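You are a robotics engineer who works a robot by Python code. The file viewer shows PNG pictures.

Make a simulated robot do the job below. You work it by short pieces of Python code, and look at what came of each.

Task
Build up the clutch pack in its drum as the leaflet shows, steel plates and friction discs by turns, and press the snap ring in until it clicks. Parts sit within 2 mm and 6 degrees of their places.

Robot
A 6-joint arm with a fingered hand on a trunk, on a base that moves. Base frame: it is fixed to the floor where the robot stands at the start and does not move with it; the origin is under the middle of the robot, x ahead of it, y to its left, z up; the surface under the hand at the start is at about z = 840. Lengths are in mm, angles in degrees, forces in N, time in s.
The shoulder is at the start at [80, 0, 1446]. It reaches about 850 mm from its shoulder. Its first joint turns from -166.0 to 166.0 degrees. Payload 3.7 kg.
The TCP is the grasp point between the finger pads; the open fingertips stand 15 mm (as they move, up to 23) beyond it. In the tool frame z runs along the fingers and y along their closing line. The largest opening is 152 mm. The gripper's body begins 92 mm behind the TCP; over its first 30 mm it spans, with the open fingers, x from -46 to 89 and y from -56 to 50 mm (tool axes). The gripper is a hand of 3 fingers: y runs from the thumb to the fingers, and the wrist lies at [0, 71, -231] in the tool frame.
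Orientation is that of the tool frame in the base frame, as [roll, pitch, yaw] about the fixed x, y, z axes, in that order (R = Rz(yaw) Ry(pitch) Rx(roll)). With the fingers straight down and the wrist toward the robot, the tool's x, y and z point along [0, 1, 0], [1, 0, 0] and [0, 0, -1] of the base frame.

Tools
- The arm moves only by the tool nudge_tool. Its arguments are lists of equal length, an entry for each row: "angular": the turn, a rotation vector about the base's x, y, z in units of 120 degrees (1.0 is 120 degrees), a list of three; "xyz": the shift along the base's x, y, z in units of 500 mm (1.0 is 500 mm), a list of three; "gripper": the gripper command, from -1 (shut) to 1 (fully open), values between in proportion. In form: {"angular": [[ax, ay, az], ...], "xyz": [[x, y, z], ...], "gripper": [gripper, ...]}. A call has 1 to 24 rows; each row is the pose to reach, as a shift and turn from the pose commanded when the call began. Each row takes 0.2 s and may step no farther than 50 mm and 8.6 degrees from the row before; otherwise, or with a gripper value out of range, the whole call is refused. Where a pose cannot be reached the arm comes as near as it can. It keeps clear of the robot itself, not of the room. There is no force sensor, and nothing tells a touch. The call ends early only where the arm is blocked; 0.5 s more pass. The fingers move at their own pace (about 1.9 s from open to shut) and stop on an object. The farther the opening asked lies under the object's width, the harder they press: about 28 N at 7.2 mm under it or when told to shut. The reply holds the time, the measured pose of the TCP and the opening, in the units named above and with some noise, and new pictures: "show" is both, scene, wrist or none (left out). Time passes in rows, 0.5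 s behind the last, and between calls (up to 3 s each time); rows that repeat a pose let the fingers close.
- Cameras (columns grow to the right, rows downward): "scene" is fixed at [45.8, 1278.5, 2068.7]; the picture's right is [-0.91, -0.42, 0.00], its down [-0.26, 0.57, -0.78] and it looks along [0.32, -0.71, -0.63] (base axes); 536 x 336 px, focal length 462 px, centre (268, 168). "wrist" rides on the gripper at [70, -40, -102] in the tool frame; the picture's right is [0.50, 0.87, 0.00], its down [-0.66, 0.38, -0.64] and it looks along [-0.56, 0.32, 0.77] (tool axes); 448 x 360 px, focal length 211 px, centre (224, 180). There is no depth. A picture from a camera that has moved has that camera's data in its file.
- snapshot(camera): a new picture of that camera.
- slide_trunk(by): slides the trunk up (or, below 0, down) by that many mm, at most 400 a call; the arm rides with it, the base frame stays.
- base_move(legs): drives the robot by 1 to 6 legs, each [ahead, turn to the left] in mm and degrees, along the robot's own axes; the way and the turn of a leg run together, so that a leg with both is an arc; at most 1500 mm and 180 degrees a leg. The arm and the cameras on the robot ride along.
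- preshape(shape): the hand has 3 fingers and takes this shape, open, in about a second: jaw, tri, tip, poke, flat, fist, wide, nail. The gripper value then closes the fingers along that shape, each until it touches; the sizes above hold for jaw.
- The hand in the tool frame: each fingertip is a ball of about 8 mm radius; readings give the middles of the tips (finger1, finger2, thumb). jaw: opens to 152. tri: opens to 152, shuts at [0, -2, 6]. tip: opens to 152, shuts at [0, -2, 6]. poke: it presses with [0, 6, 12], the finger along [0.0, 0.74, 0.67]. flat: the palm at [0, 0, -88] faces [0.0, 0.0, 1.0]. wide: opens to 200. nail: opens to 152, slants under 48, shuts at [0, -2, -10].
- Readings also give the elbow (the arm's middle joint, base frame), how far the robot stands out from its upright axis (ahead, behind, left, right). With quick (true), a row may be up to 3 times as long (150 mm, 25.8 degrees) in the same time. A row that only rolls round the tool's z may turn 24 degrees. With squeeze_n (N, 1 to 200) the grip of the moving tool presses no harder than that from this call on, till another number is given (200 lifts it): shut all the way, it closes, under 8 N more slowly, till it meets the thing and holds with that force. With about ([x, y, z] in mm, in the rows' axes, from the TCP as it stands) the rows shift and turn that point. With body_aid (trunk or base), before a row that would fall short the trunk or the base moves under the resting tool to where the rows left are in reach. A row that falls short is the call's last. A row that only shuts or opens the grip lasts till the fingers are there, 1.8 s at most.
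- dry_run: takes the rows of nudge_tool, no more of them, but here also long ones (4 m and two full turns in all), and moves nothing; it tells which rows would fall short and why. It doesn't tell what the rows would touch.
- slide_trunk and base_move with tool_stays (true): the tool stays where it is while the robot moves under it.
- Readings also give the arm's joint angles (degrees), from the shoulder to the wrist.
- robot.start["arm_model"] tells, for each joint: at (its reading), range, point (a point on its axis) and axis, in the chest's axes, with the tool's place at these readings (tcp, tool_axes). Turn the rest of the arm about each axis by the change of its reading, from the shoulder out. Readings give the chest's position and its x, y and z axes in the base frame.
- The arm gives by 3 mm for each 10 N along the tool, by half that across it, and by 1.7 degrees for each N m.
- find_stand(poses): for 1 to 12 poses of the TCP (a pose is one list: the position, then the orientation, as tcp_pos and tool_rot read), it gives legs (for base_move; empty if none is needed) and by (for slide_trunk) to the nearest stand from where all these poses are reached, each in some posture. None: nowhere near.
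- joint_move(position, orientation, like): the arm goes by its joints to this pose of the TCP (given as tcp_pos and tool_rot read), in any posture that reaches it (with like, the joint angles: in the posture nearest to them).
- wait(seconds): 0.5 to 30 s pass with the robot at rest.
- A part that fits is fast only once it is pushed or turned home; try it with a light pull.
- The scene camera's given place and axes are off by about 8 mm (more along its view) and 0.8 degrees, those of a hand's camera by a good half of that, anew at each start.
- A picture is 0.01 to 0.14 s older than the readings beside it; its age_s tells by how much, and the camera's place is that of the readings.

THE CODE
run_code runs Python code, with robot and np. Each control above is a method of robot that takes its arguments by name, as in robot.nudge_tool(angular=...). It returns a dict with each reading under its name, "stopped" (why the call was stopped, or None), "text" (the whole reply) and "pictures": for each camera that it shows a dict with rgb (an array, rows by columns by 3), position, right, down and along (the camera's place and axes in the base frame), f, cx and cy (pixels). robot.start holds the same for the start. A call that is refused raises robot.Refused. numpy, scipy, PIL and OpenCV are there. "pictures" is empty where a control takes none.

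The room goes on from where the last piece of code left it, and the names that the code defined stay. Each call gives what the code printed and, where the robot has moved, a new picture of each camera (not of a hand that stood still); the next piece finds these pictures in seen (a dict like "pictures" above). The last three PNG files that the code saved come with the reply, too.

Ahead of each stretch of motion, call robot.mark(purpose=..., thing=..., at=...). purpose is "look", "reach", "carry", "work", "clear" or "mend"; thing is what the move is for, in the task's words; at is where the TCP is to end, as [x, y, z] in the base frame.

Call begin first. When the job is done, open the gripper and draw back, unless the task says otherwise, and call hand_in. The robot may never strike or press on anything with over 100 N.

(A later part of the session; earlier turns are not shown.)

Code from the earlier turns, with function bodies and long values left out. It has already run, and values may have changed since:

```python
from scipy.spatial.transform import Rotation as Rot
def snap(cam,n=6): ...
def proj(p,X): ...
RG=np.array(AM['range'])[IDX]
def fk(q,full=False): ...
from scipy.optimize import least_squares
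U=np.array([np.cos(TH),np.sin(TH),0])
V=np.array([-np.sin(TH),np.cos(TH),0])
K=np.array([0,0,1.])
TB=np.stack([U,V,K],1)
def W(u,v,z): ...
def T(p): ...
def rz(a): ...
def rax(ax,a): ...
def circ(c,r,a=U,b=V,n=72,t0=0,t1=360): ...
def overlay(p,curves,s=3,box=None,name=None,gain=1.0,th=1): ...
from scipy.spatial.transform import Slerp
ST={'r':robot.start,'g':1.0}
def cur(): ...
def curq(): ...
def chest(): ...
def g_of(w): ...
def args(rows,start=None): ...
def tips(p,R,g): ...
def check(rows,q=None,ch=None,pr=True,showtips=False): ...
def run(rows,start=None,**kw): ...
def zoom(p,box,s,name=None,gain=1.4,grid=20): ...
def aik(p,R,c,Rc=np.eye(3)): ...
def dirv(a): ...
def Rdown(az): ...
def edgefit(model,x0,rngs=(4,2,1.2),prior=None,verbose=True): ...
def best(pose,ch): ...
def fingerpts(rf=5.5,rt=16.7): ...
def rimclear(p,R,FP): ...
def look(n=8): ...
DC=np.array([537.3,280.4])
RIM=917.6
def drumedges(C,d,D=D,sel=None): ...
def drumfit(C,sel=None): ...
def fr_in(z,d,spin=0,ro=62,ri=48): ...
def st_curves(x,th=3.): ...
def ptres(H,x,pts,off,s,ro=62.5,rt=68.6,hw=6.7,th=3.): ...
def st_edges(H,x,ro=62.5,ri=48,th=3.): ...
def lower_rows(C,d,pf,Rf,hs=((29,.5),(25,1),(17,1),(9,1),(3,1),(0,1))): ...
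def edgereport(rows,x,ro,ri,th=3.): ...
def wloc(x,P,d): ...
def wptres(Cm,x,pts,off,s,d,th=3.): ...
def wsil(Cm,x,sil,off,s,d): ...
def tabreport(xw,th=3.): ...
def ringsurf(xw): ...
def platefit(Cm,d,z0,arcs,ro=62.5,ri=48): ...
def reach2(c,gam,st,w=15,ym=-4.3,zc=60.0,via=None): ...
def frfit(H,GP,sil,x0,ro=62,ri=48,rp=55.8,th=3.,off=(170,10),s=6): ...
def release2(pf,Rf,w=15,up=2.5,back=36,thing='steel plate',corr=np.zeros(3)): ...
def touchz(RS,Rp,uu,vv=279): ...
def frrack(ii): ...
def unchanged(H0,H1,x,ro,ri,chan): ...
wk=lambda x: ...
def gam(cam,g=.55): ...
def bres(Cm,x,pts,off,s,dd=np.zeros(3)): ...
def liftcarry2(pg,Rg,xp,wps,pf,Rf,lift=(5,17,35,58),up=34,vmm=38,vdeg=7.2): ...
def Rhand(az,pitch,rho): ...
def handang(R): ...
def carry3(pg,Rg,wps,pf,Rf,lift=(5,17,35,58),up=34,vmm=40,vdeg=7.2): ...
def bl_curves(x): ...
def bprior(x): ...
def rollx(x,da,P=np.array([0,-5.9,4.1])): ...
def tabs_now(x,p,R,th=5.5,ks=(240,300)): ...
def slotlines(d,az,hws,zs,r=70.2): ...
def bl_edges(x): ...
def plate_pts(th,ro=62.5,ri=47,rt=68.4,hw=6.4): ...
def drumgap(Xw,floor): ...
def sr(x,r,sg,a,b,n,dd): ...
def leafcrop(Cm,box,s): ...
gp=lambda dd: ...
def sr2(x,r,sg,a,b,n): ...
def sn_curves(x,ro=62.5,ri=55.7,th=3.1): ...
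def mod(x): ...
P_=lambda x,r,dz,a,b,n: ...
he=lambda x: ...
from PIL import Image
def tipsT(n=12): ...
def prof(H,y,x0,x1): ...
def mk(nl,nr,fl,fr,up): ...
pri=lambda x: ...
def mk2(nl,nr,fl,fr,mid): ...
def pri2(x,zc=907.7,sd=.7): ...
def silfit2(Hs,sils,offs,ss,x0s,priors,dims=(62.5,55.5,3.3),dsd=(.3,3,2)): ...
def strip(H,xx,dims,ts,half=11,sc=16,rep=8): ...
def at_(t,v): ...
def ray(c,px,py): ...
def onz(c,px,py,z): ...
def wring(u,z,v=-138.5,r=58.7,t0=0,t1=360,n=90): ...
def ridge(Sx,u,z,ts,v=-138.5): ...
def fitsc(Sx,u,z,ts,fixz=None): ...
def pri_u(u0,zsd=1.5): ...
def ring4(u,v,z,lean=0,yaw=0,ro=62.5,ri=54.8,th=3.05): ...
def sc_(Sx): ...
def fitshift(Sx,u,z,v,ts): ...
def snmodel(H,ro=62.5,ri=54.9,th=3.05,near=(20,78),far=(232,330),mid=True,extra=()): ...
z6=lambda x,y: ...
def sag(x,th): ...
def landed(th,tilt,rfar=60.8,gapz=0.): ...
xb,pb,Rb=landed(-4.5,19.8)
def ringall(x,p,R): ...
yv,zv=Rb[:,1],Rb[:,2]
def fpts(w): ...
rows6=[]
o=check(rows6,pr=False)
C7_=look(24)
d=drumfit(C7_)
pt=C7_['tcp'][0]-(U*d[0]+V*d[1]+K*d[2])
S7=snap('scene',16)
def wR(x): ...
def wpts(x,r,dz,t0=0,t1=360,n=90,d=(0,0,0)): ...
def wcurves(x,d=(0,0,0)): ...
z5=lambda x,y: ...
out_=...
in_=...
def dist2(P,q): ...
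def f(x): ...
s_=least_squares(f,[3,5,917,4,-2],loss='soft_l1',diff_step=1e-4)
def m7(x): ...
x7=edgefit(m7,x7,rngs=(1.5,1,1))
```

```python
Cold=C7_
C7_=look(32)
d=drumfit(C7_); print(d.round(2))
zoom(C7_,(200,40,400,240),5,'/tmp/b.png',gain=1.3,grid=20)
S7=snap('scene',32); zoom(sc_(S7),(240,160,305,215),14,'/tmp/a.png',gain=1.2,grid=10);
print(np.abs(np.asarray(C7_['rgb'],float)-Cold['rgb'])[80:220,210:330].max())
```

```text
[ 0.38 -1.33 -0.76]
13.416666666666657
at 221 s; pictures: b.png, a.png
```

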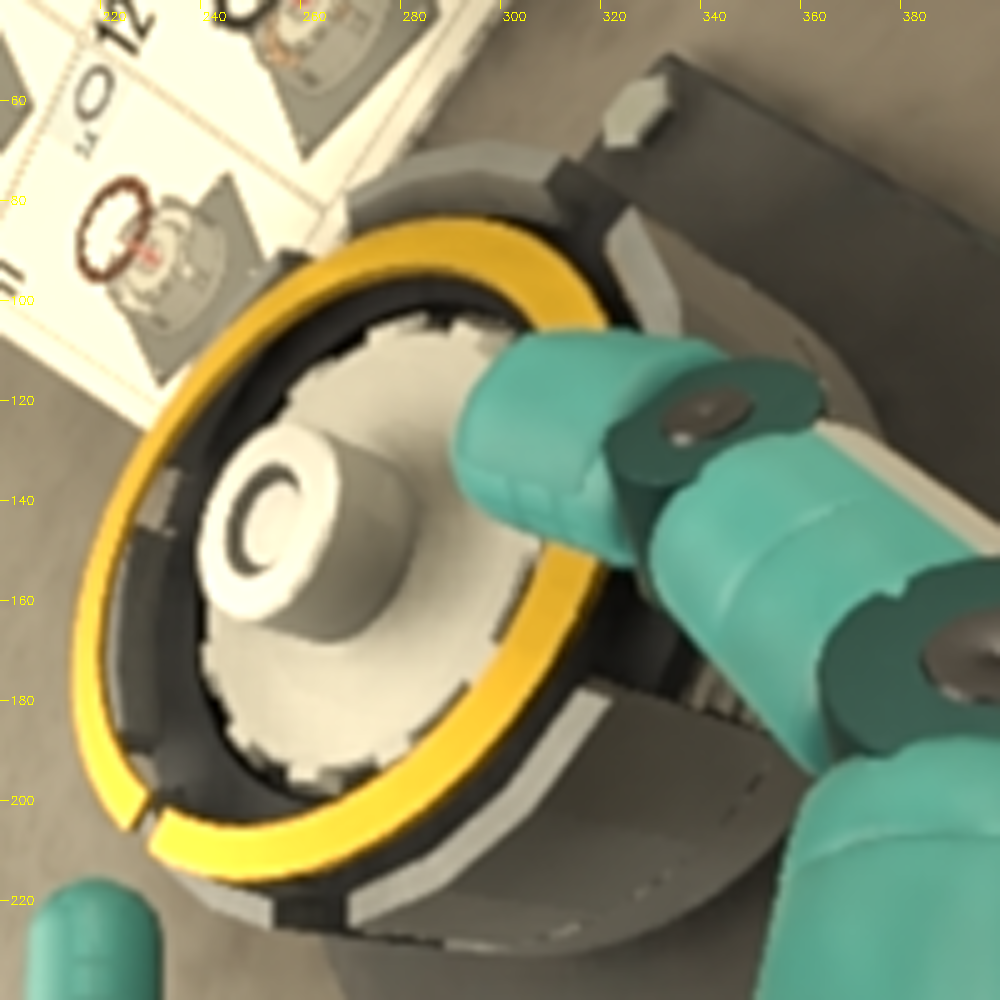

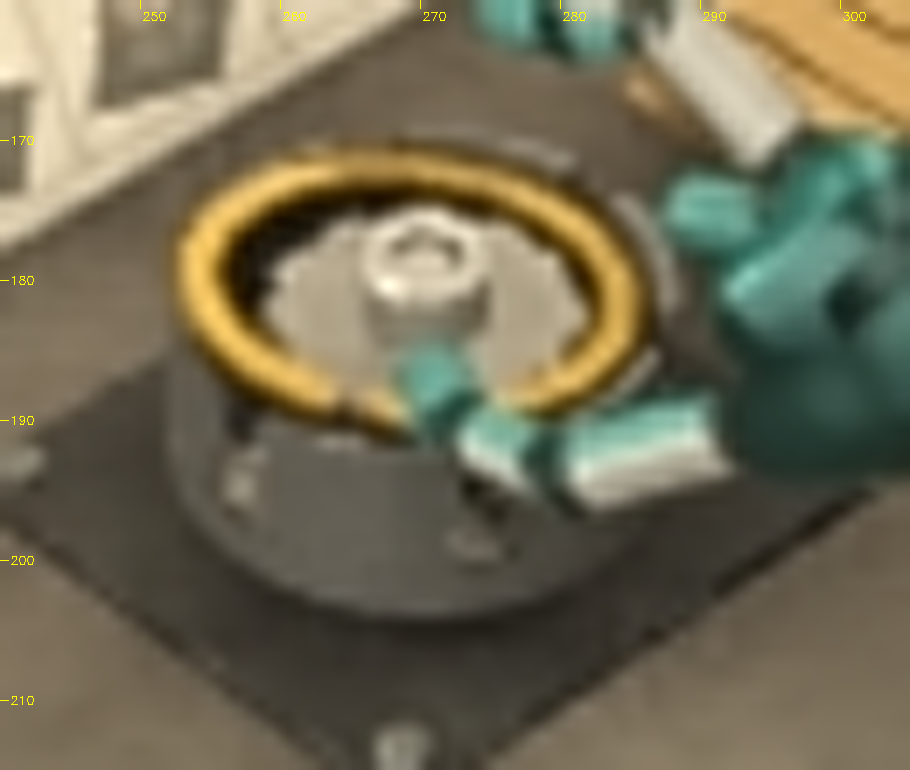

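```python
def m7(x,C=None):
    C=C or C7_
    ro,ri=x[5],x[6]; ch=(1,.6,-.8)
    return [(C,wpts(x,ro,0,a,b,int((b-a)/3),d),0,ch) for a,b in ((-85,115),(138,218))]+[(C,wpts(x,ri,0,a,b,int((b-a)/3),d),0,ch) for a,b in ((-85,115),(138,218))]
x7=edgefit(m7,[2.7,3.9,919.7,7.75,2.07,63,54.5],rngs=(3,2,1.2,1),prior=lambda x:[(x[5]-63)/1.,(x[6]-54.5)/1.])
def wcurves(x,d=(0,0,0)): 
    ro,ri=(x[5],x[6]) if len(x)>5 else (62.5,54.9)
    return [(wpts(x,r,dz,d=d),col) for r,dz,col in ((ro,0,(0,255,0)),(ri,0,(0,255,0)),(ro,-3.05,(0,160,255)))]
overlay(C7_,wcurves(x7,d)+[(m[1],(255,0,255)) for m in drumedges(C7_,d)],5,(200,40,400,240),'/tmp/b.png',gain=1.3)
overlay(sc_(S7),wcurves(x7)+[(circ(W(*DC,928.5),18,U,V),(255,0,0)),(circ(W(*DC,RIM),70.2,U,V),(255,0,255))],14,(240,160,305,215),'/tmp/a.png',gain=1.2)
for t in range(0,360,30):
    q=T(wpts(x7,x7[5],-3.05,t,t+1,2)[0])-[DC[0],DC[1],0]; print(t,'r',np.hypot(*q[:2]).round(1),'z bottom',q[2].round(1))
```

```text
fit [  3.29   4.11 919.38   8.43   1.13  63.25  54.21] sd [1.8  1.03 1.54 0.08 0.08 0.82 0.7 ] n [61, 27, 63, 27] mad 0.11
0 r 66.6 z bottom 915.1
30 r 68.3 z bottom 919.9
60 r 68.4 z bottom 923.8
90 r 67.2 z bottom 925.6
120 r 65.2 z bottom 925.0
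150 r 62.7 z bottom 922.1
180 r 60.2 z bottom 917.6
210 r 58.1 z bottom 912.8
240 r 57.2 z bottom 909.0
270 r 58.1 z bottom 907.1
300 r 60.6 z bottom 907.7
330 r 63.8 z bottom 910.6
at 221 s; pictures: b.png, a.png
```

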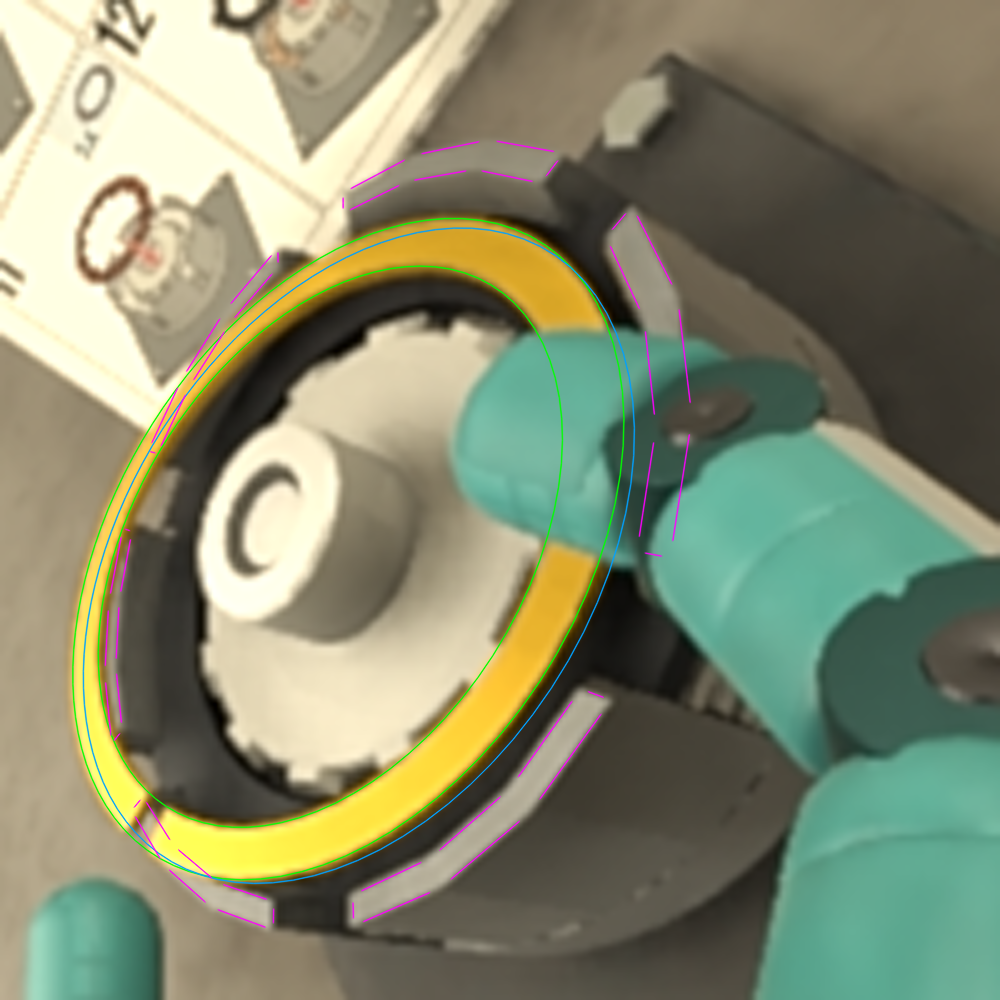

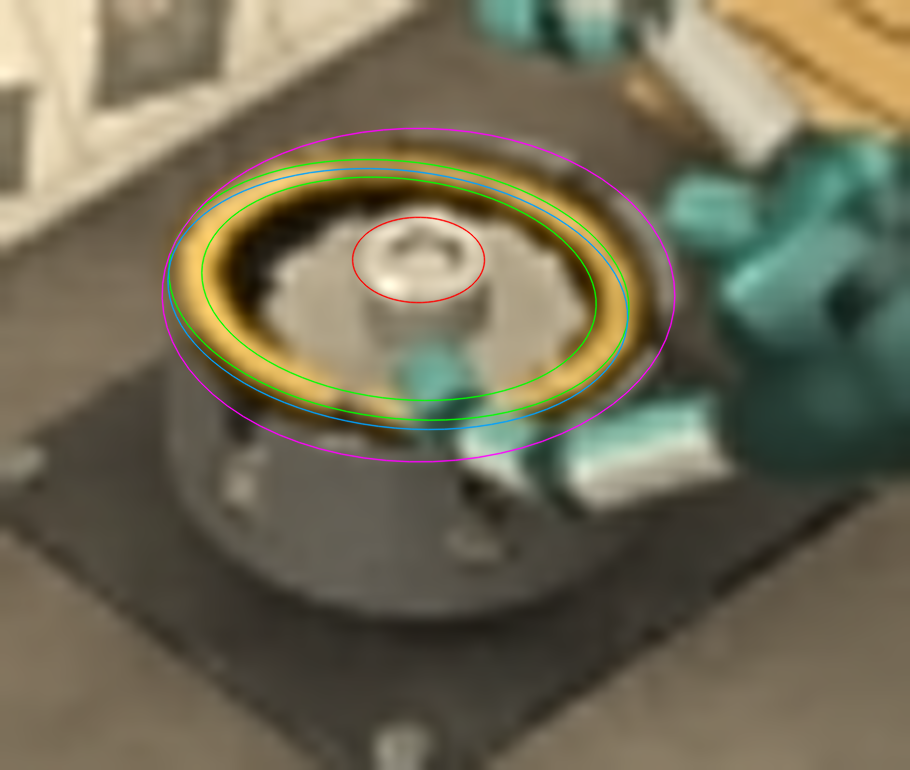

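```python
print(RG, curq().round(1), chest()[0])
ch=chest()
for dz in (0,50,100):
    c_=(ch[0]+K*dz,ch[1]); print('trunk +',dz)
    for z in (955,933,915):
        print('  z',z,[(az,best((W(*DC,z),Rdown(az)),c_)) for az in (181,120,67,0,-58)])
```

```text
[[-164.  164.]
 [ -66.  124.]
 [   2.  147.]
 [-164.  164.]
 [-115.   55.]
 [-172.  172.]] [ 3.80e+01  1.00e-01  8.39e+01 -1.31e+02 -4.83e+01 -5.50e+01] [   3.2    5.5 1372.5]
trunk + 0
Traceback (most recent call last):
  File "code199", line 6, in <module>
    print('  z',z,[(az,best((W(*DC,z),Rdown(az)),c_)) for az in (181,120,67,0,-58)])
                       ~~~~^^^^^^^^^^^^^^^^^^^^^^^^^
  File "code32", line 3, in best
    c=aik(*pose,*ch)
  File "code16", line 12, in aik
    if abs(cs)>1: return []
       ^^^^^^^^^
ValueError: The truth value of an array with more than one element is ambiguous. Use a.any() or a.all()
at 221 s; pictures: none, as the robot has not moved
```

```python
import linecache
_pz,_Rz0,_pt=fk(np.zeros(6),True); _e=_pt[2]-_pt[1]; _w=_pt[4]-_pt[2]
L1=np.hypot(_e[0],_e[2]);L2=np.hypot(_w[0],_w[2]); a1=np.arctan2(_e[0],-_e[2]); a2=np.arctan2(_w[0],-_w[2])
print(L1,L2,[q.round(1) for q in aik(*cur(),*chest())],curq())
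ch=chest()
for dz in (0,50,100):
    c_=(ch[0]+K*dz,ch[1]); print('trunk +',dz)
    for z in (955,933,915):
        print('  z',z,[(az,best((W(*DC,z),Rdown(az)),c_)) for az in (181,120,67,0,-58)])
```

```text
343.1726952985626 264.02347505895864 [array([ 3.800e+01,  1.000e-01,  8.420e+01, -1.308e+02, -4.820e+01,
       -5.540e+01]), array([3.800e+01, 1.000e-01, 8.420e+01, 4.920e+01, 4.820e+01, 1.246e+02])] [ 3.80e+01  1.00e-01  8.39e+01 -1.31e+02 -4.83e+01 -5.50e+01]
trunk + 0
  z 955 [(181, (14, [54, 37, 75, -15, -75, -158])), (120, (20, [50, 50, 49, -40, -95, -97])), (67, (-99, None)), (0, (-99, None)), (-58, (2, [64, 60, 27, 38, -99, 74]))]
  z 933 [(181, (15, [54, 36, 72, -15, -71, -157])), (120, (19, [50, 50, 44, -40, -92, -94])), (67, (-99, None)), (0, (-99, None)), (-58, (-99, None))]
  z 915 [(181, (16, [54, 36, 69, -15, -67, -156])), (120, (13, [50, 51, 38, -40, -88, -91])), (67, (-99, None)), (0, (-99, None)), (-58, (-99, None))]
trunk + 50
  z 955 [(181, (16, [54, 35, 67, -16, -65, -156])), (120, (9, [50, 52, 34, -40, -86, -89])), (67, (-99, None)), (0, (-99, None)), (-58, (-99, None))]
  z 933 [(181, (18, [54, 35, 62, -16, -61, -154])), (120, (-5, [50, 56, 20, -41, -78, -82])), (67, (-99, None)), (0, (-99, None)), (-58, (-99, None))]
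  z 915 [(181, (19, [54, 35, 58, -17, -57, -153])), (120, (-99, None)), (67, (-99, None)), (0, (-99, None)), (-58, (-99, None))]
trunk + 100
  z 955 [(181, (20, [54, 36, 56, -18, -55, -152])), (120, (-99, None)), (67, (-99, None)), (0, (-99, None)), (-58, (-99, None))]
  z 933 [(181, (22, [54, 36, 49, -19, -49, -150])), (120, (-99, None)), (67, (-99, None)), (0, (-99, None)), (-58, (-99, None))]
  z 915 [(181, (17, [54, 38, 42, -21, -44, -147])), (120, (-99, None)), (67, (-99, None)), (0, (-99, None)), (-58, (-99, None))]
at 221 s; pictures: none, as the robot has not moved
```

```python
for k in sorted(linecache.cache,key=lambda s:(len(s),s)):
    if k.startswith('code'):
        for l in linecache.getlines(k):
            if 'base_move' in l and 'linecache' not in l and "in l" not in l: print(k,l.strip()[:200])
st=(pt,C7_['tcp'][1]); Rh=Rdown(115); ph=W(*DC,956)
sl=Slerp([0,1],Rot.from_matrix([st[1],Rh])); print('turn',np.degrees(Rot.from_matrix(Rh@st[1].T).magnitude()))
wts=np.r_[.5,np.ones(11),.8,.5,.2]; ss=np.cumsum(wts)/wts.sum(); rows7=[]
for s_ in ss:
    w=98+(146-98)*np.clip((s_-.45)/.45,0,1); R_=sl(s_).as_matrix(); p_=st[0]+(ph-st[0])*s_+K*24*np.sin(np.pi*s_)
    rows7.append((p_,R_,g_of(w)))
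o=check(rows7,pr=False)
for (p_,R_,g_),(q,e) in zip(rows7,o):
    w=(g_+1)*76; X=T(p_+fpts(w)@R_.T); cam=T(p_+R_@np.array([70,-40,-102]))
    print(round(w),T(p_).round(0),q.round(0),round(e,1),'low',X[:,2].min().round(0),'max u',X[:,0].max().round(0),'cam',cam.round(0))
print(robot.dry_run(**args(rows7,st))['text'])
```

```text
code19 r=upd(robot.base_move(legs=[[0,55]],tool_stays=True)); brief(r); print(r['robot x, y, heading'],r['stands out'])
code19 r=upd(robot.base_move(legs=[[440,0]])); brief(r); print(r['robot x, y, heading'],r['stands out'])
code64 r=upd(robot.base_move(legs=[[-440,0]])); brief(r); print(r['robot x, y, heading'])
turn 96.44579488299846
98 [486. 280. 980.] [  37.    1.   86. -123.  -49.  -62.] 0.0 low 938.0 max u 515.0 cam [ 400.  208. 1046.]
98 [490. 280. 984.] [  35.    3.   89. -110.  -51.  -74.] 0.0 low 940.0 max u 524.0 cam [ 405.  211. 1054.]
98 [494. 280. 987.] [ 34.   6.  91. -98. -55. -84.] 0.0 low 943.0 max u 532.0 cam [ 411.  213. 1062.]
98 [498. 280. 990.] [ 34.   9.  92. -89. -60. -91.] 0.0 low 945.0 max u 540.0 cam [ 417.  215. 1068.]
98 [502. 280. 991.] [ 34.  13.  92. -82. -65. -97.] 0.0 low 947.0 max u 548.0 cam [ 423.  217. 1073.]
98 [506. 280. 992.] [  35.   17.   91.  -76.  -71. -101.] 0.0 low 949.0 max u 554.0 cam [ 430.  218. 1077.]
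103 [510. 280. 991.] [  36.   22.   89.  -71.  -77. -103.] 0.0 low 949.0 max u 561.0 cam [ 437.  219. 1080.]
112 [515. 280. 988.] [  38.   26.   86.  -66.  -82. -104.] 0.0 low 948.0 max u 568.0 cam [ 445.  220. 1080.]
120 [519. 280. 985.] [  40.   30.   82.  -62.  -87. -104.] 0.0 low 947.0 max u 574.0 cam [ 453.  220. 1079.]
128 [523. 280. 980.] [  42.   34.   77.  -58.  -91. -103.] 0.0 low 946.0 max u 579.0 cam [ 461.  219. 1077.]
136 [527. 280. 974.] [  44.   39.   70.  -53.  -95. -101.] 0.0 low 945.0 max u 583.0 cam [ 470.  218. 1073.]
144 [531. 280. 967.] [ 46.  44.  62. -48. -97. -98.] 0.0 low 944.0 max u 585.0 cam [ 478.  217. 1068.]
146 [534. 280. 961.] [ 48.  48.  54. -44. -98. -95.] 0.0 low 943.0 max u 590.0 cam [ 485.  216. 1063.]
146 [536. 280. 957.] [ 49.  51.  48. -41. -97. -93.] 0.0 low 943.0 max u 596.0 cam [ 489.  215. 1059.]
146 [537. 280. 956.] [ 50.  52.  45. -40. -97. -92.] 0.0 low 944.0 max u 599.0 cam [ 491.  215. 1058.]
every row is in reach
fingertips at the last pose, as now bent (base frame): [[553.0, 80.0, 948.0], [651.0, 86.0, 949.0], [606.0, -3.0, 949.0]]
at 221 s; pictures: scene, wrist
```

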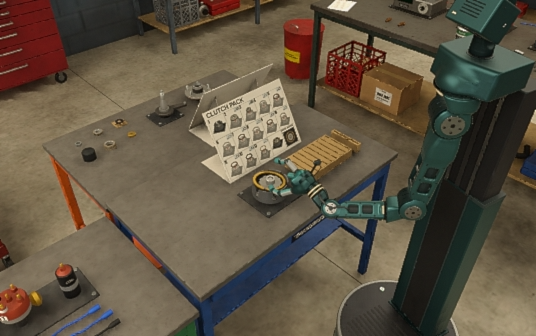

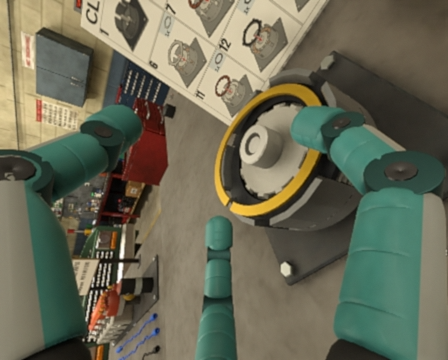

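```python
robot.mark(purpose='reach',thing='snap ring',at=ph.tolist())
r=run(rows7,start=st)
print(ST['r']['fingertips'],rows7[-1][2])
C8_=look(24)
d=drumfit(C8_); pt=C8_['tcp'][0]-(U*d[0]+V*d[1]+K*d[2]); print('d',d.round(2),'true',T(pt).round(1))
overlay(C8_,wcurves(x7,d)+[(m[1],(255,0,255)) for m in drumedges(C8_,d)],5,(110,50,330,260),'/tmp/b.png',gain=1.3)
zoom(C8_,(110,50,330,260),5,'/tmp/a.png',gain=1.3,grid=20);
```

```text
t 224.4 stopped None uvz [537.  279.9 954.5] rot [-179.8, -0.1, -177.1] w 144.4 q [49.8, 51.6, 0.0, 45.3, -40.4, -97.1, -92.5] chest [3.8, 5.3, 1372.5]
[[70.4, 40.5, 5.1], [-71.0, 41.3, 6.4], [0.0, -81.4, 6.5]] 0.9210526315789473
d [ 0.    0.45 -0.55] true [536.9 279.5 954.5]
at 224 s; pictures: scene, wrist, b.png, a.png
```

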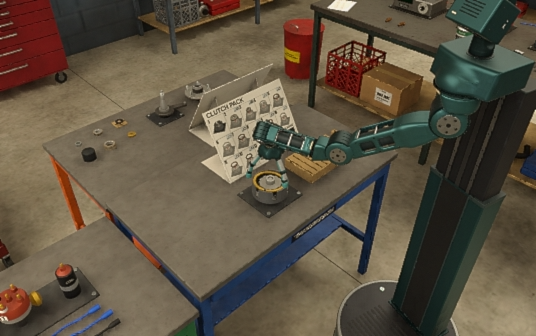

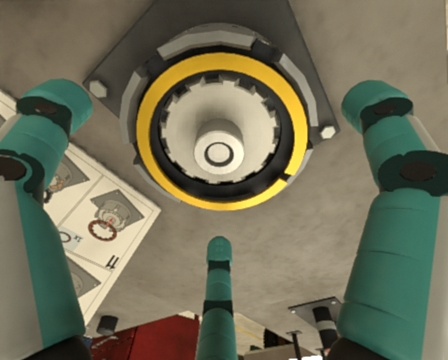

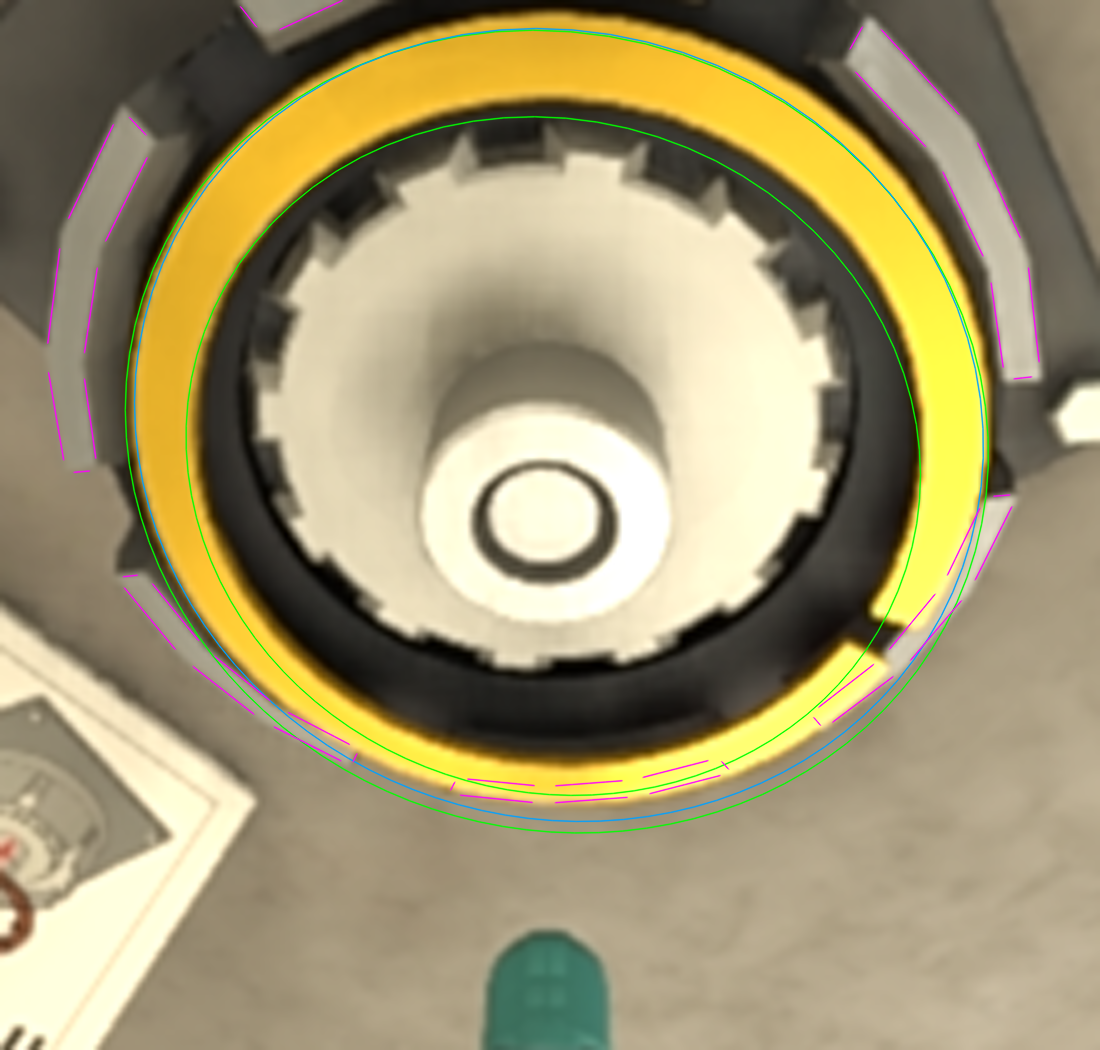

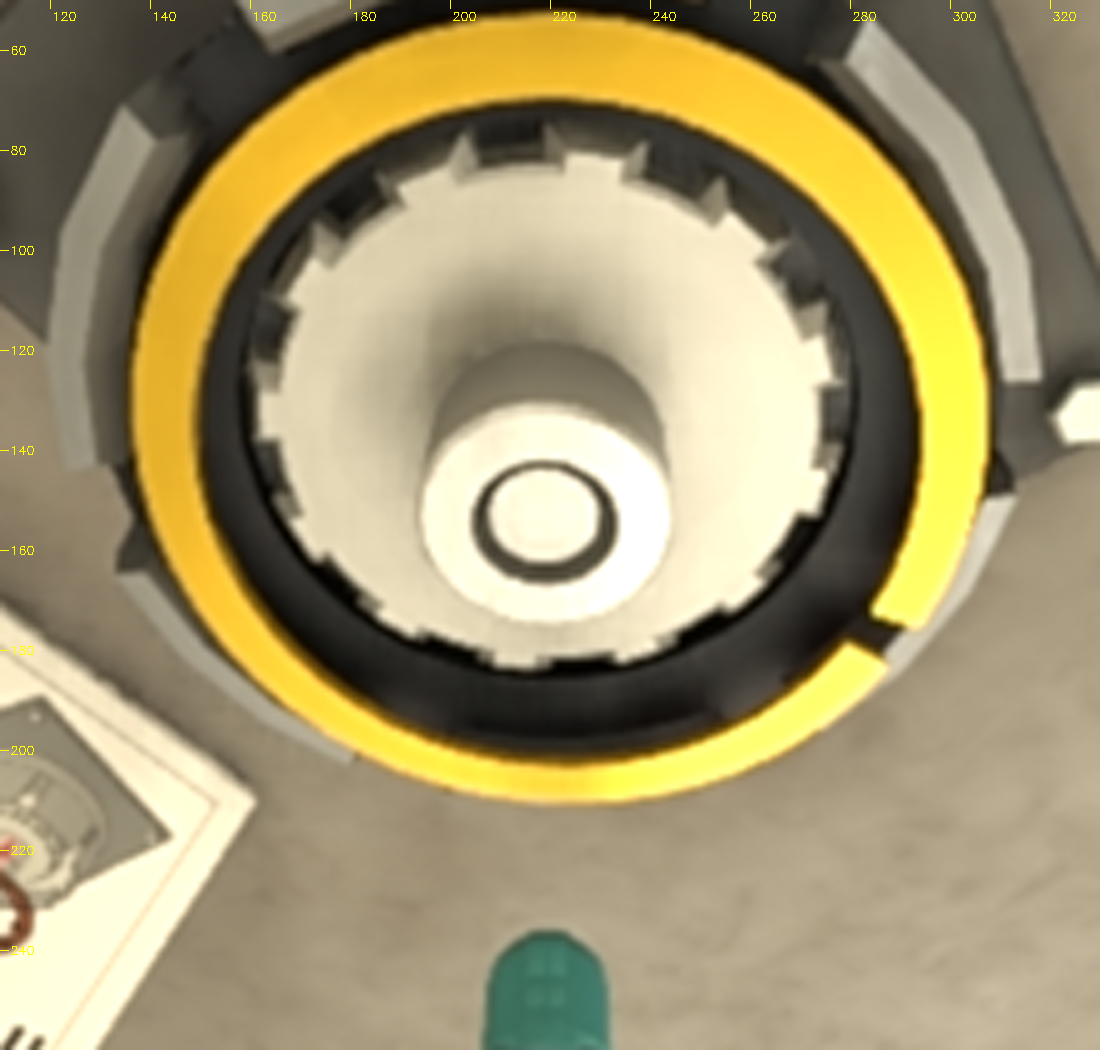

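```python
def rfit(C,d,x0,arcs=((-175,115),(140,180)),rngs=(6,3,1.5,1),pr=lambda x:[(x[5]-62.9)/.3,(x[6]-54.3)/.5]):
    def m(x):
        ch=(1,.6,-.8)
        return [(C,wpts(x,r_,0,a,b,int((b-a)/3),d),pol,ch) for a,b in arcs for r_,pol in ((x[5],0),(x[6],0))]
    return edgefit(m,x0,rngs=rngs,prior=pr)
x8=rfit(C8_,d,[1,1.5,917,6,0.5,63,54.3])
overlay(C8_,wcurves(x8,d)+[(m[1],(255,0,255)) for m in drumedges(C8_,d)],5,(110,30,330,230),'/tmp/b.png',gain=1.3)
def rtable(x):
    for t in range(0,360,30):
        q=T(wpts(x,62.5,-3.05,t,t+1,2)[0])-[DC[0],DC[1],0]; print(t,'r',np.hypot(*q[:2]).round(1),'zb',q[2].round(1),end=' | ')
    print()
rtable(x8)
def ongap(C,d,x,px):
    out=[]
    for q in px:
        o,dd=ray(C,*q); R=wR(x); c=W(DC[0]+x[0]+d[0],DC[1]+x[1]+d[1],x[2]+d[2]); P=o+dd*((c-o)@R[:,2])/(dd@R[:,2]); l=T(P-c); out.append((np.hypot(l[0],l[1]).round(1),(np.degrees(np.arctan2(l[1],l[0]))%360).round(1)))
    return np.array(out).tolist()
print(ongap(C8_,d,x8,[(110+x/5,50+y/5) for x,y in [(872,610),(917,630),(848,642),(888,662)]]))
S8=snap('scene',32); a=overlay(sc_(S8),wcurves(x8),12,(245,160,295,210),gain=1.2); b=overlay(sc_(S7),wcurves(x8),12,(245,160,295,210),gain=1.2)
Image.fromarray(np.hstack([a,b])).save('/tmp/a.png')
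```

```text
fit [ 9.800e-01  3.770e+00  9.157e+02  4.940e+00 -7.900e-01  6.298e+01
  5.399e+01] sd [0.24 0.33 0.66 0.09 0.1  0.3  0.26] n [97, 97, 14, 14] mad 0.12
0 r 63.6 zb 913.5 | 30 r 65.4 zb 916.1 | 60 r 66.3 zb 917.8 | 90 r 66.3 zb 918.0 | 120 r 65.4 zb 916.9 | 150 r 63.7 zb 914.6 | 180 r 61.6 zb 911.8 | 210 r 59.6 zb 909.2 | 240 r 58.3 zb 907.6 | 270 r 58.2 zb 907.3 | 300 r 59.4 zb 908.4 | 330 r 61.5 zb 910.7 | 
[[54.0, 125.0], [62.6, 124.3], [54.0, 117.6], [62.1, 117.6]]
at 224 s; pictures: b.png, a.png
```

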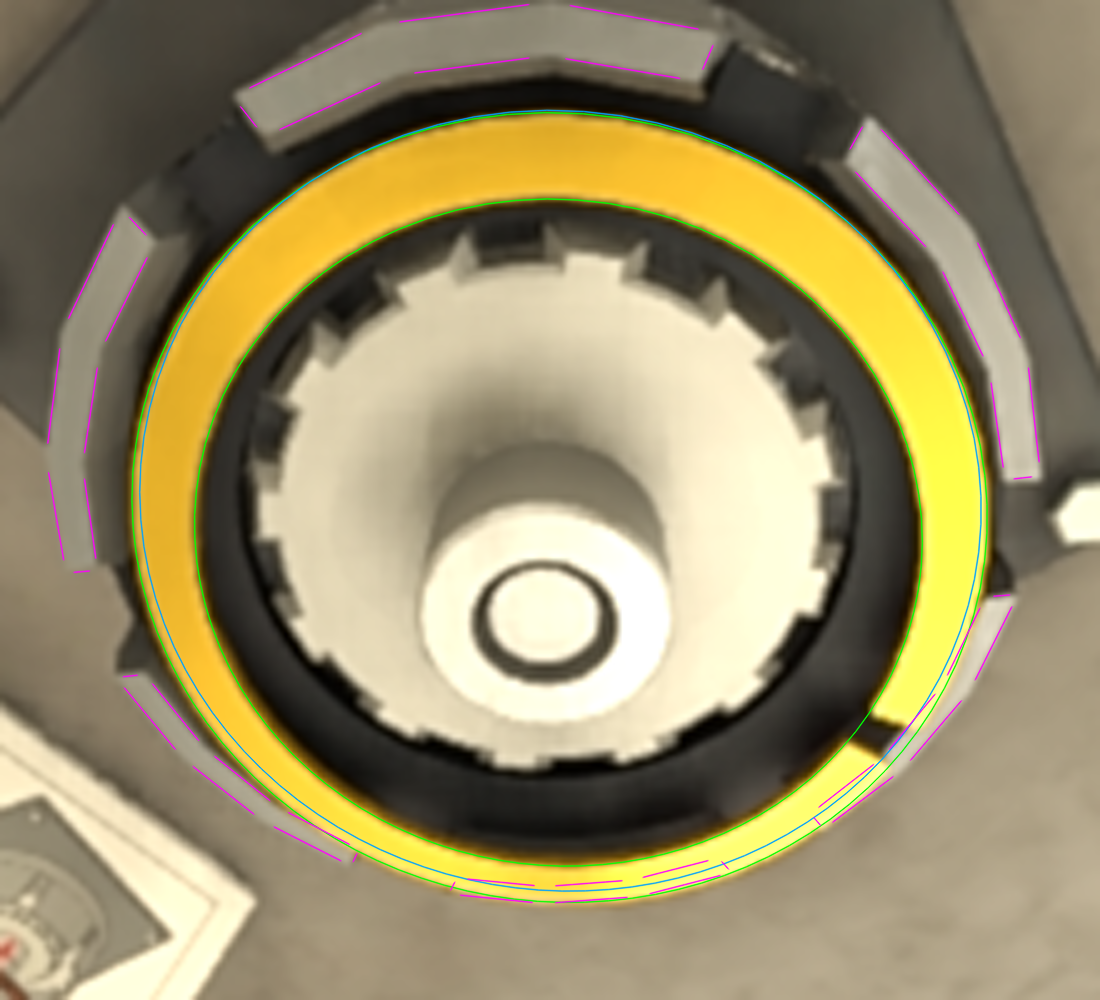

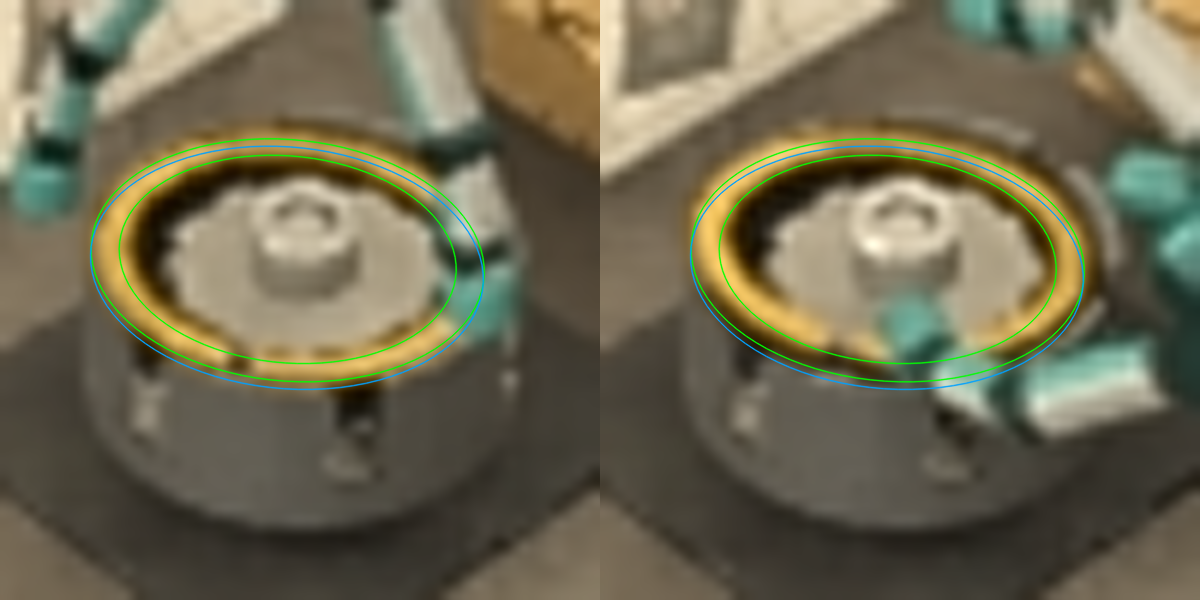

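```python
st=(pt,C8_['tcp'][1])
Rt=rax(dirv(62+90),1.5)@Rdown(122)
pc_=W(*DC,934.0)
tpz=T(tips(pc_,Rt,g_of(124))); print((tpz-[DC[0],DC[1],0]).round(1))
sl=Slerp([0,1],Rot.from_matrix([st[1],Rt]))
rows8=[(st[0]+(pc_-st[0])*s_,sl(min(1,s_*1.2)).as_matrix(),g_of(w)) for s_,w in ((.4,146),(.8,145),(.96,143),(1,140),(1,134),(1,128),(1,122),(1,116),(1,116))]
print([round(e,1) for q,e in check(rows8,pr=False)])
robot.mark(purpose='mend',thing='snap ring',at=pc_.tolist())
r=run(rows8,start=st)
print(ST['r']['fingertips'])
C9_=look(24)
d=drumfit(C9_); pt=C9_['tcp'][0]-(U*d[0]+V*d[1]+K*d[2]); print('d',d.round(2),'true',T(pt).round(1))
x9=np.array([0,0,911,0,0,62.9,54.1])
overlay(C9_,wcurves(x9,d)+[(m[1],(255,0,255)) for m in drumedges(C9_,d)],4,(90,30,350,260),'/tmp/b.png',gain=1.3);
```

```text
[[-70.   -2.6 928.9]
 [ 32.8  61.6 926.2]
 [ 37.  -59.5 928.9]]
[np.float64(0.0), np.float64(0.0), np.float64(0.0), np.float64(0.0), np.float64(0.0), np.float64(0.0), np.float64(0.0), np.float64(0.0), np.float64(0.0)]
t 231.9 stopped None uvz [536.7 280.  934.2] rot [-179.4, -1.0, -170.2] w 112.0 q [49.5, 50.7, 0.0, 42.5, -40.5, -90.8, -95.6] chest [3.6, 5.4, 1372.5]
[[56.1, 33.0, 5.5], [-57.0, 33.6, 6.1], [-0.3, -66.1, 5.7]]
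d [-0.55 -1.29 -0.65] true [537.8 281.4 934.2]
at 232 s; pictures: scene, wrist, b.png
```

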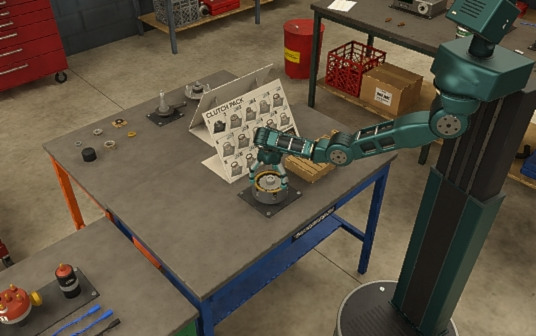

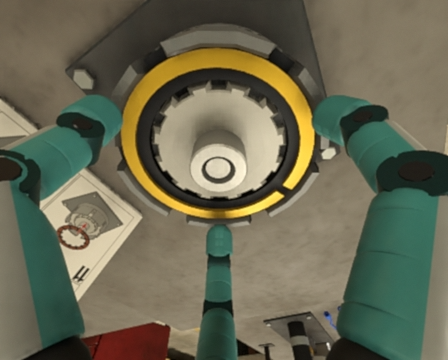

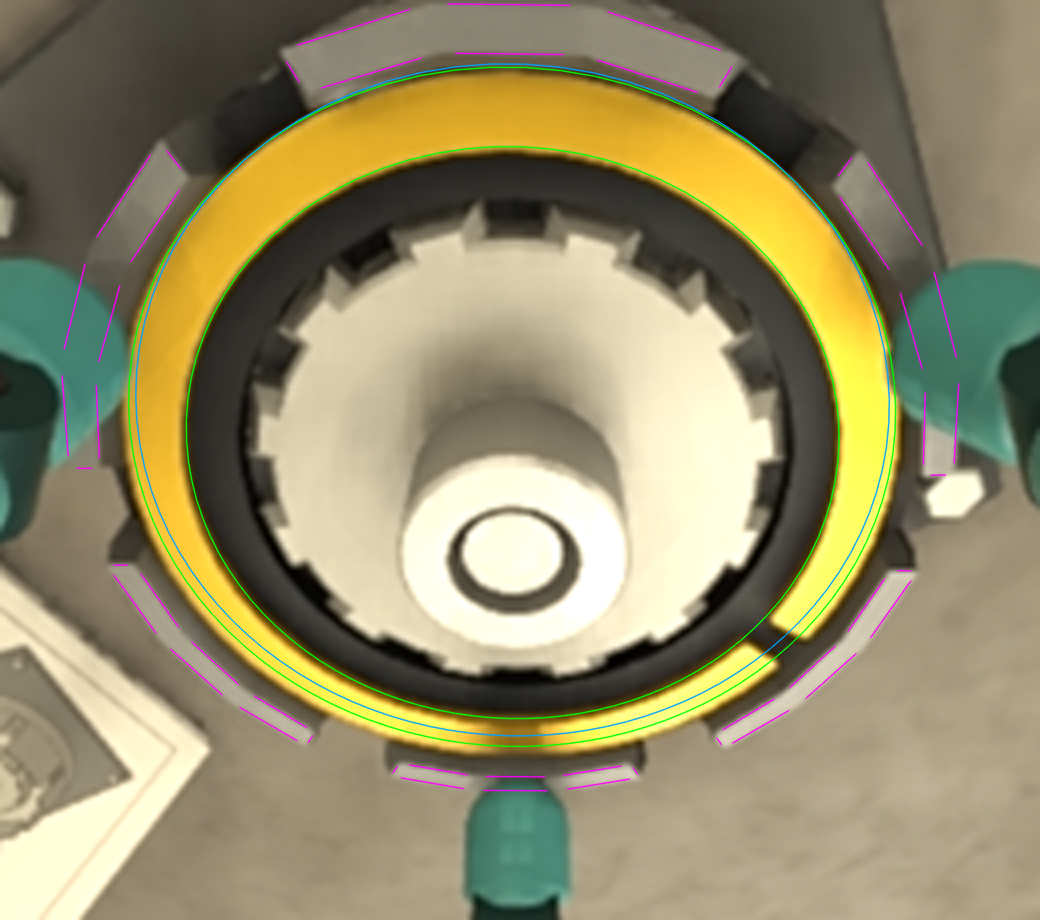

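```python
x9=rfit(C9_,d,[0,0,912,0,0,63,54.1],arcs=((-175,112),(130,180)),rngs=(3,1.5,1),pr=lambda x:[(x[5]-63.0)/.2,(x[6]-54.1)/.3])
rtable(x9)
print(ongap(C9_,d,x9,[(90+x/4,30+y/4) for x,y in [(771,622),(808,640),(745,645),(779,666)]]))
overlay(C9_,wcurves(x9,d),4,(90,30,350,260),'/tmp/b.png',gain=1.3);
# the end plate's inner edge and the hub as height references
def ringref(C,d,r,z0,arcs):
    def m(x): return [(C,circ(W(DC[0]+d[0]+x[0],DC[1]+d[1]+x[1],d[2]+x[2]),x[3],U,V,int((b-a)/3),a,b)) for a,b in arcs]
    return edgefit(m,[0,0,z0,r],rngs=(2,1.2,1),prior=lambda x:[x[0]/1,x[1]/1,(x[3]-r)/1])
ringref(C9_,d,18,928.5,((-20,150),(190,300)))
S9=snap('scene',32); zoom(sc_(S9),(245,160,295,210),14,'/tmp/a.png',gain=1.3,grid=10);
```

```text
fit [ 3.0000e-01  2.2000e-01  9.1262e+02  8.0000e-02 -1.2000e-01  6.2980e+01
  5.4140e+01] sd [0.11 0.19 0.34 0.09 0.09 0.18 0.15] n [91, 96, 12, 17] mad 0.13
0 r 62.8 zb 909.7 | 30 r 62.9 zb 909.7 | 60 r 62.8 zb 909.7 | 90 r 62.7 zb 909.7 | 120 r 62.5 zb 909.6 | 150 r 62.3 zb 909.5 | 180 r 62.2 zb 909.4 | 210 r 62.1 zb 909.4 | 240 r 62.2 zb 909.4 | 270 r 62.3 zb 909.5 | 300 r 62.5 zb 909.6 | 330 r 62.7 zb 909.6 | 
[[54.6, 124.2], [63.7, 123.9], [54.2, 116.8], [63.6, 116.6]]
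fit [-2.8000e-01  1.5000e-01  9.2779e+02  1.8040e+01] sd [0.51 0.87 1.38 0.24] n [53, 34] mad 0.16
at 232 s; pictures: b.png, a.png
```

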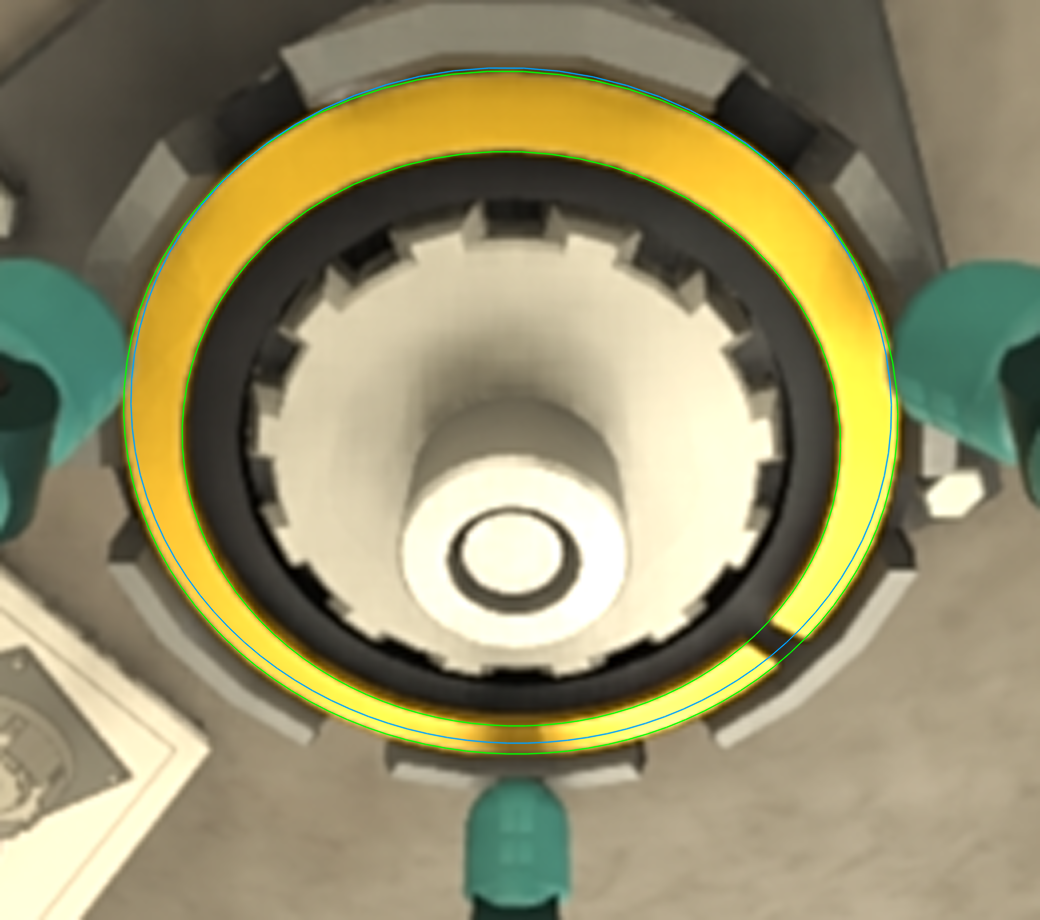

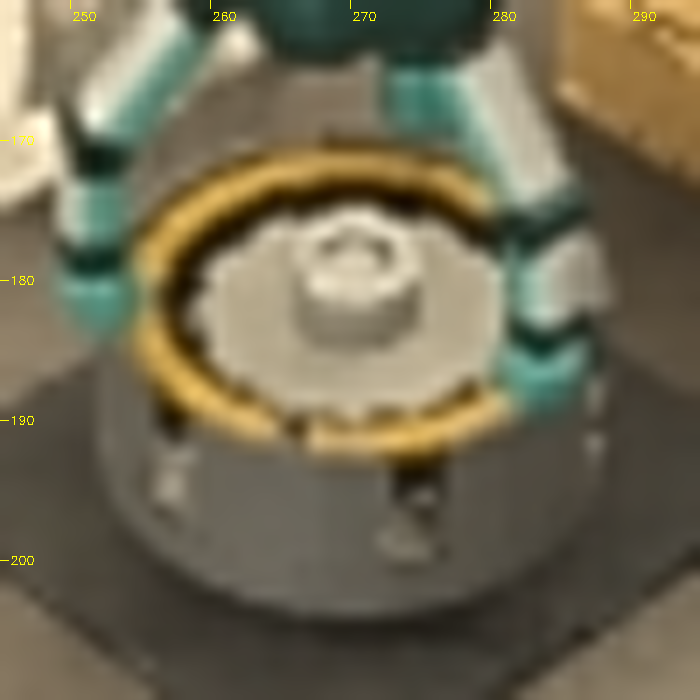

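```python
print(ST['r']['robot x, y, heading'])
bx,by,hd=ST['r']['robot x, y, heading']
def arc(L_,turn):
    t=np.radians(turn); ch_=L_ if abs(t)<1e-6 else 2*L_/t*np.sin(t/2); a=np.radians(hd)+t/2
    return np.array([bx+ch_*np.cos(a),by+ch_*np.sin(a),0]),hd+turn
for L_,turn in ((60,-35),(80,-35),(100,-35),(100,-45),(60,-55),(80,-55),(150,0)):
    b_,h_=arc(L_,turn); c_=(b_+K*1372.5,rz(h_))
    print((L_,turn),'base',T(b_).round(0)[:2],[(az,best((W(*DC,917),Rdown(az)),c_)) for az in (180.4,61.6,0,-58)])
```

```text
[1.6, 5.3, 55.4]
(60, -35) base [29. 57.] [(180.4, (14, [19, 22, 92, -15, -78, -158])), (61.6, (-10, [17, 47, 47, -27, -125, -46])), (0, (-13, [25, 50, 40, 15, -128, 23])), (-58, (3, [30, 38, 65, 41, -112, 84]))]
(80, -35) base [39. 74.] [(180.4, (12, [20, 20, 96, -14, -79, -160])), (61.6, (-13, [18, 42, 56, -30, -128, -50])), (0, (-18, [26, 46, 49, 15, -133, 23])), (-58, (0, [32, 35, 70, 41, -115, 84]))]
(100, -35) base [48. 91.] [(180.4, (10, [22, 17, 100, -13, -80, -162])), (61.6, (-16, [20, 39, 63, -32, -131, -53])), (0, (-22, [28, 42, 57, 14, -137, 22])), (-58, (-3, [34, 33, 75, 42, -118, 84]))]
(100, -45) base [55. 86.] [(180.4, (13, [9, 16, 102, -15, -81, -159])), (61.6, (-18, [7, 37, 66, -31, -133, -52])), (0, (-23, [15, 40, 61, 17, -138, 26])), (-58, (-3, [21, 30, 79, 43, -118, 87]))]
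(60, -55) base [36. 50.] [(180.4, (18, [-6, 21, 94, -18, -80, -154])), (61.6, (-13, [-7, 45, 51, -26, -128, -42])), (0, (-15, [1, 47, 47, 18, -130, 29])), (-58, (4, [6, 35, 71, 42, -111, 89]))]
(80, -55) base [49. 65.] [(180.4, (17, [-5, 18, 99, -18, -81, -155])), (61.6, (-17, [-6, 40, 60, -28, -132, -46])), (0, (-20, [2, 42, 56, 19, -135, 30])), (-58, (1, [7, 32, 76, 42, -114, 89]))]
(150, 0) base [ 31. 152.] [(180.4, (-2, [71, 23, 91, -4, -74, -174])), (61.6, (-4, [66, 46, 48, -34, -119, -60])), (0, (-6, [73, 58, 23, 4, -121, 6])), (-58, (-1, [79, 44, 53, 37, -116, 68]))]
at 232 s; pictures: none, as the robot has not moved
```

```python
res=[]
for L_ in (60,80,100,120,140,160,190,220):
  for turn in (0,-20,-35,-50,-65):
    for dz in (0,30,60,100):
        b_,h_=arc(L_,turn); c_=(b_+K*(1372.5+dz),rz(h_))
        ms=[best((W(*DC,z),Rdown(az)),c_)[0] for az,z in ((180.4,930),(180.4,915),(120,917),(90,917),(61.6,912),(61.6,919))]
        res.append((min(ms),L_,turn,dz,T(b_).round(0)[:2].tolist(),ms))
res.sort(key=lambda r:-r[0])
for r_ in res[:14]: print(r_)
print([r_ for r_ in res if r_[3]==0][:4])
# how far the present stand allows
for az in (195,190,110,100,95,90,85): print(az,[best((W(*DC,917),Rdown(az)),(chest()[0]+K*dz,chest()[1])) for dz in (0,-30,-60)])
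```

```text
(5, 140, -20, 100, [52.0, 134.0], [5, 5, 30, 16, 10, 7])
(3, 100, -20, 60, [37.0, 98.0], [9, 9, 24, 10, 5, 3])
(3, 100, -35, 100, [48.0, 91.0], [15, 16, 27, 14, 3, 7])
(3, 100, -50, 100, [58.0, 83.0], [19, 21, 23, 10, 5, 3])
(3, 120, -35, 100, [58.0, 108.0], [12, 13, 26, 12, 5, 3])
(2, 160, -20, 100, [60.0, 153.0], [2, 2, 31, 15, 7, 5])
(1, 100, 0, 0, [21.0, 103.0], [4, 4, 21, 8, 3, 1])
(1, 100, -65, 100, [66.0, 73.0], [25, 26, 21, 8, 4, 1])
(0, 60, -50, 60, [35.0, 52.0], [20, 21, 19, 7, 0, 2])
(0, 80, -35, 60, [39.0, 74.0], [14, 15, 21, 7, 2, 0])
(0, 140, 0, 30, [29.0, 142.0], [0, 0, 26, 12, 6, 4])
(0, 140, -35, 100, [68.0, 125.0], [10, 10, 26, 11, 2, 0])
(-1, 120, -20, 60, [45.0, 116.0], [6, 7, 24, 9, 1, -1])
(-1, 120, -50, 100, [70.0, 98.0], [18, 19, 22, 8, 0, -1])
[(1, 100, 0, 0, [21.0, 103.0], [4, 4, 21, 8, 3, 1]), (-2, 120, 0, 0, [25.0, 123.0], [1, 2, 21, 7, 0, -2]), (-3, 140, 0, 0, [29.0, 142.0], [-1, -1, 21, 7, -2, -3]), (-4, 160, 0, 0, [34.0, 162.0], [-3, -3, 21, 7, -3, -4])]
195 [(-1, [56, 35, 71, -5, -66, -173]), (-2, [56, 36, 75, -4, -71, -174]), (-2, [56, 37, 79, -4, -77, -174])]
190 [(5, [56, 35, 70, -9, -66, -167]), (4, [56, 36, 75, -8, -72, -168]), (3, [56, 37, 79, -8, -77, -169])]
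110 [(1, [50, 57, 26, -40, -90, -79]), (13, [50, 54, 38, -40, -97, -86]), (13, [50, 54, 46, -41, -102, -90])]
100 [(-99, None), (0, [50, 61, 25, -38, -97, -73]), (10, [50, 58, 36, -39, -105, -79])]
95 [(-99, None), (-99, None), (5, [50, 61, 30, -38, -105, -73])]
90 [(-99, None), (-99, None), (-6, [51, 66, 19, -36, -103, -66])]
85 [(-99, None), (-99, None), (-99, None)]
at 232 s; pictures: none, as the robot has not moved
```

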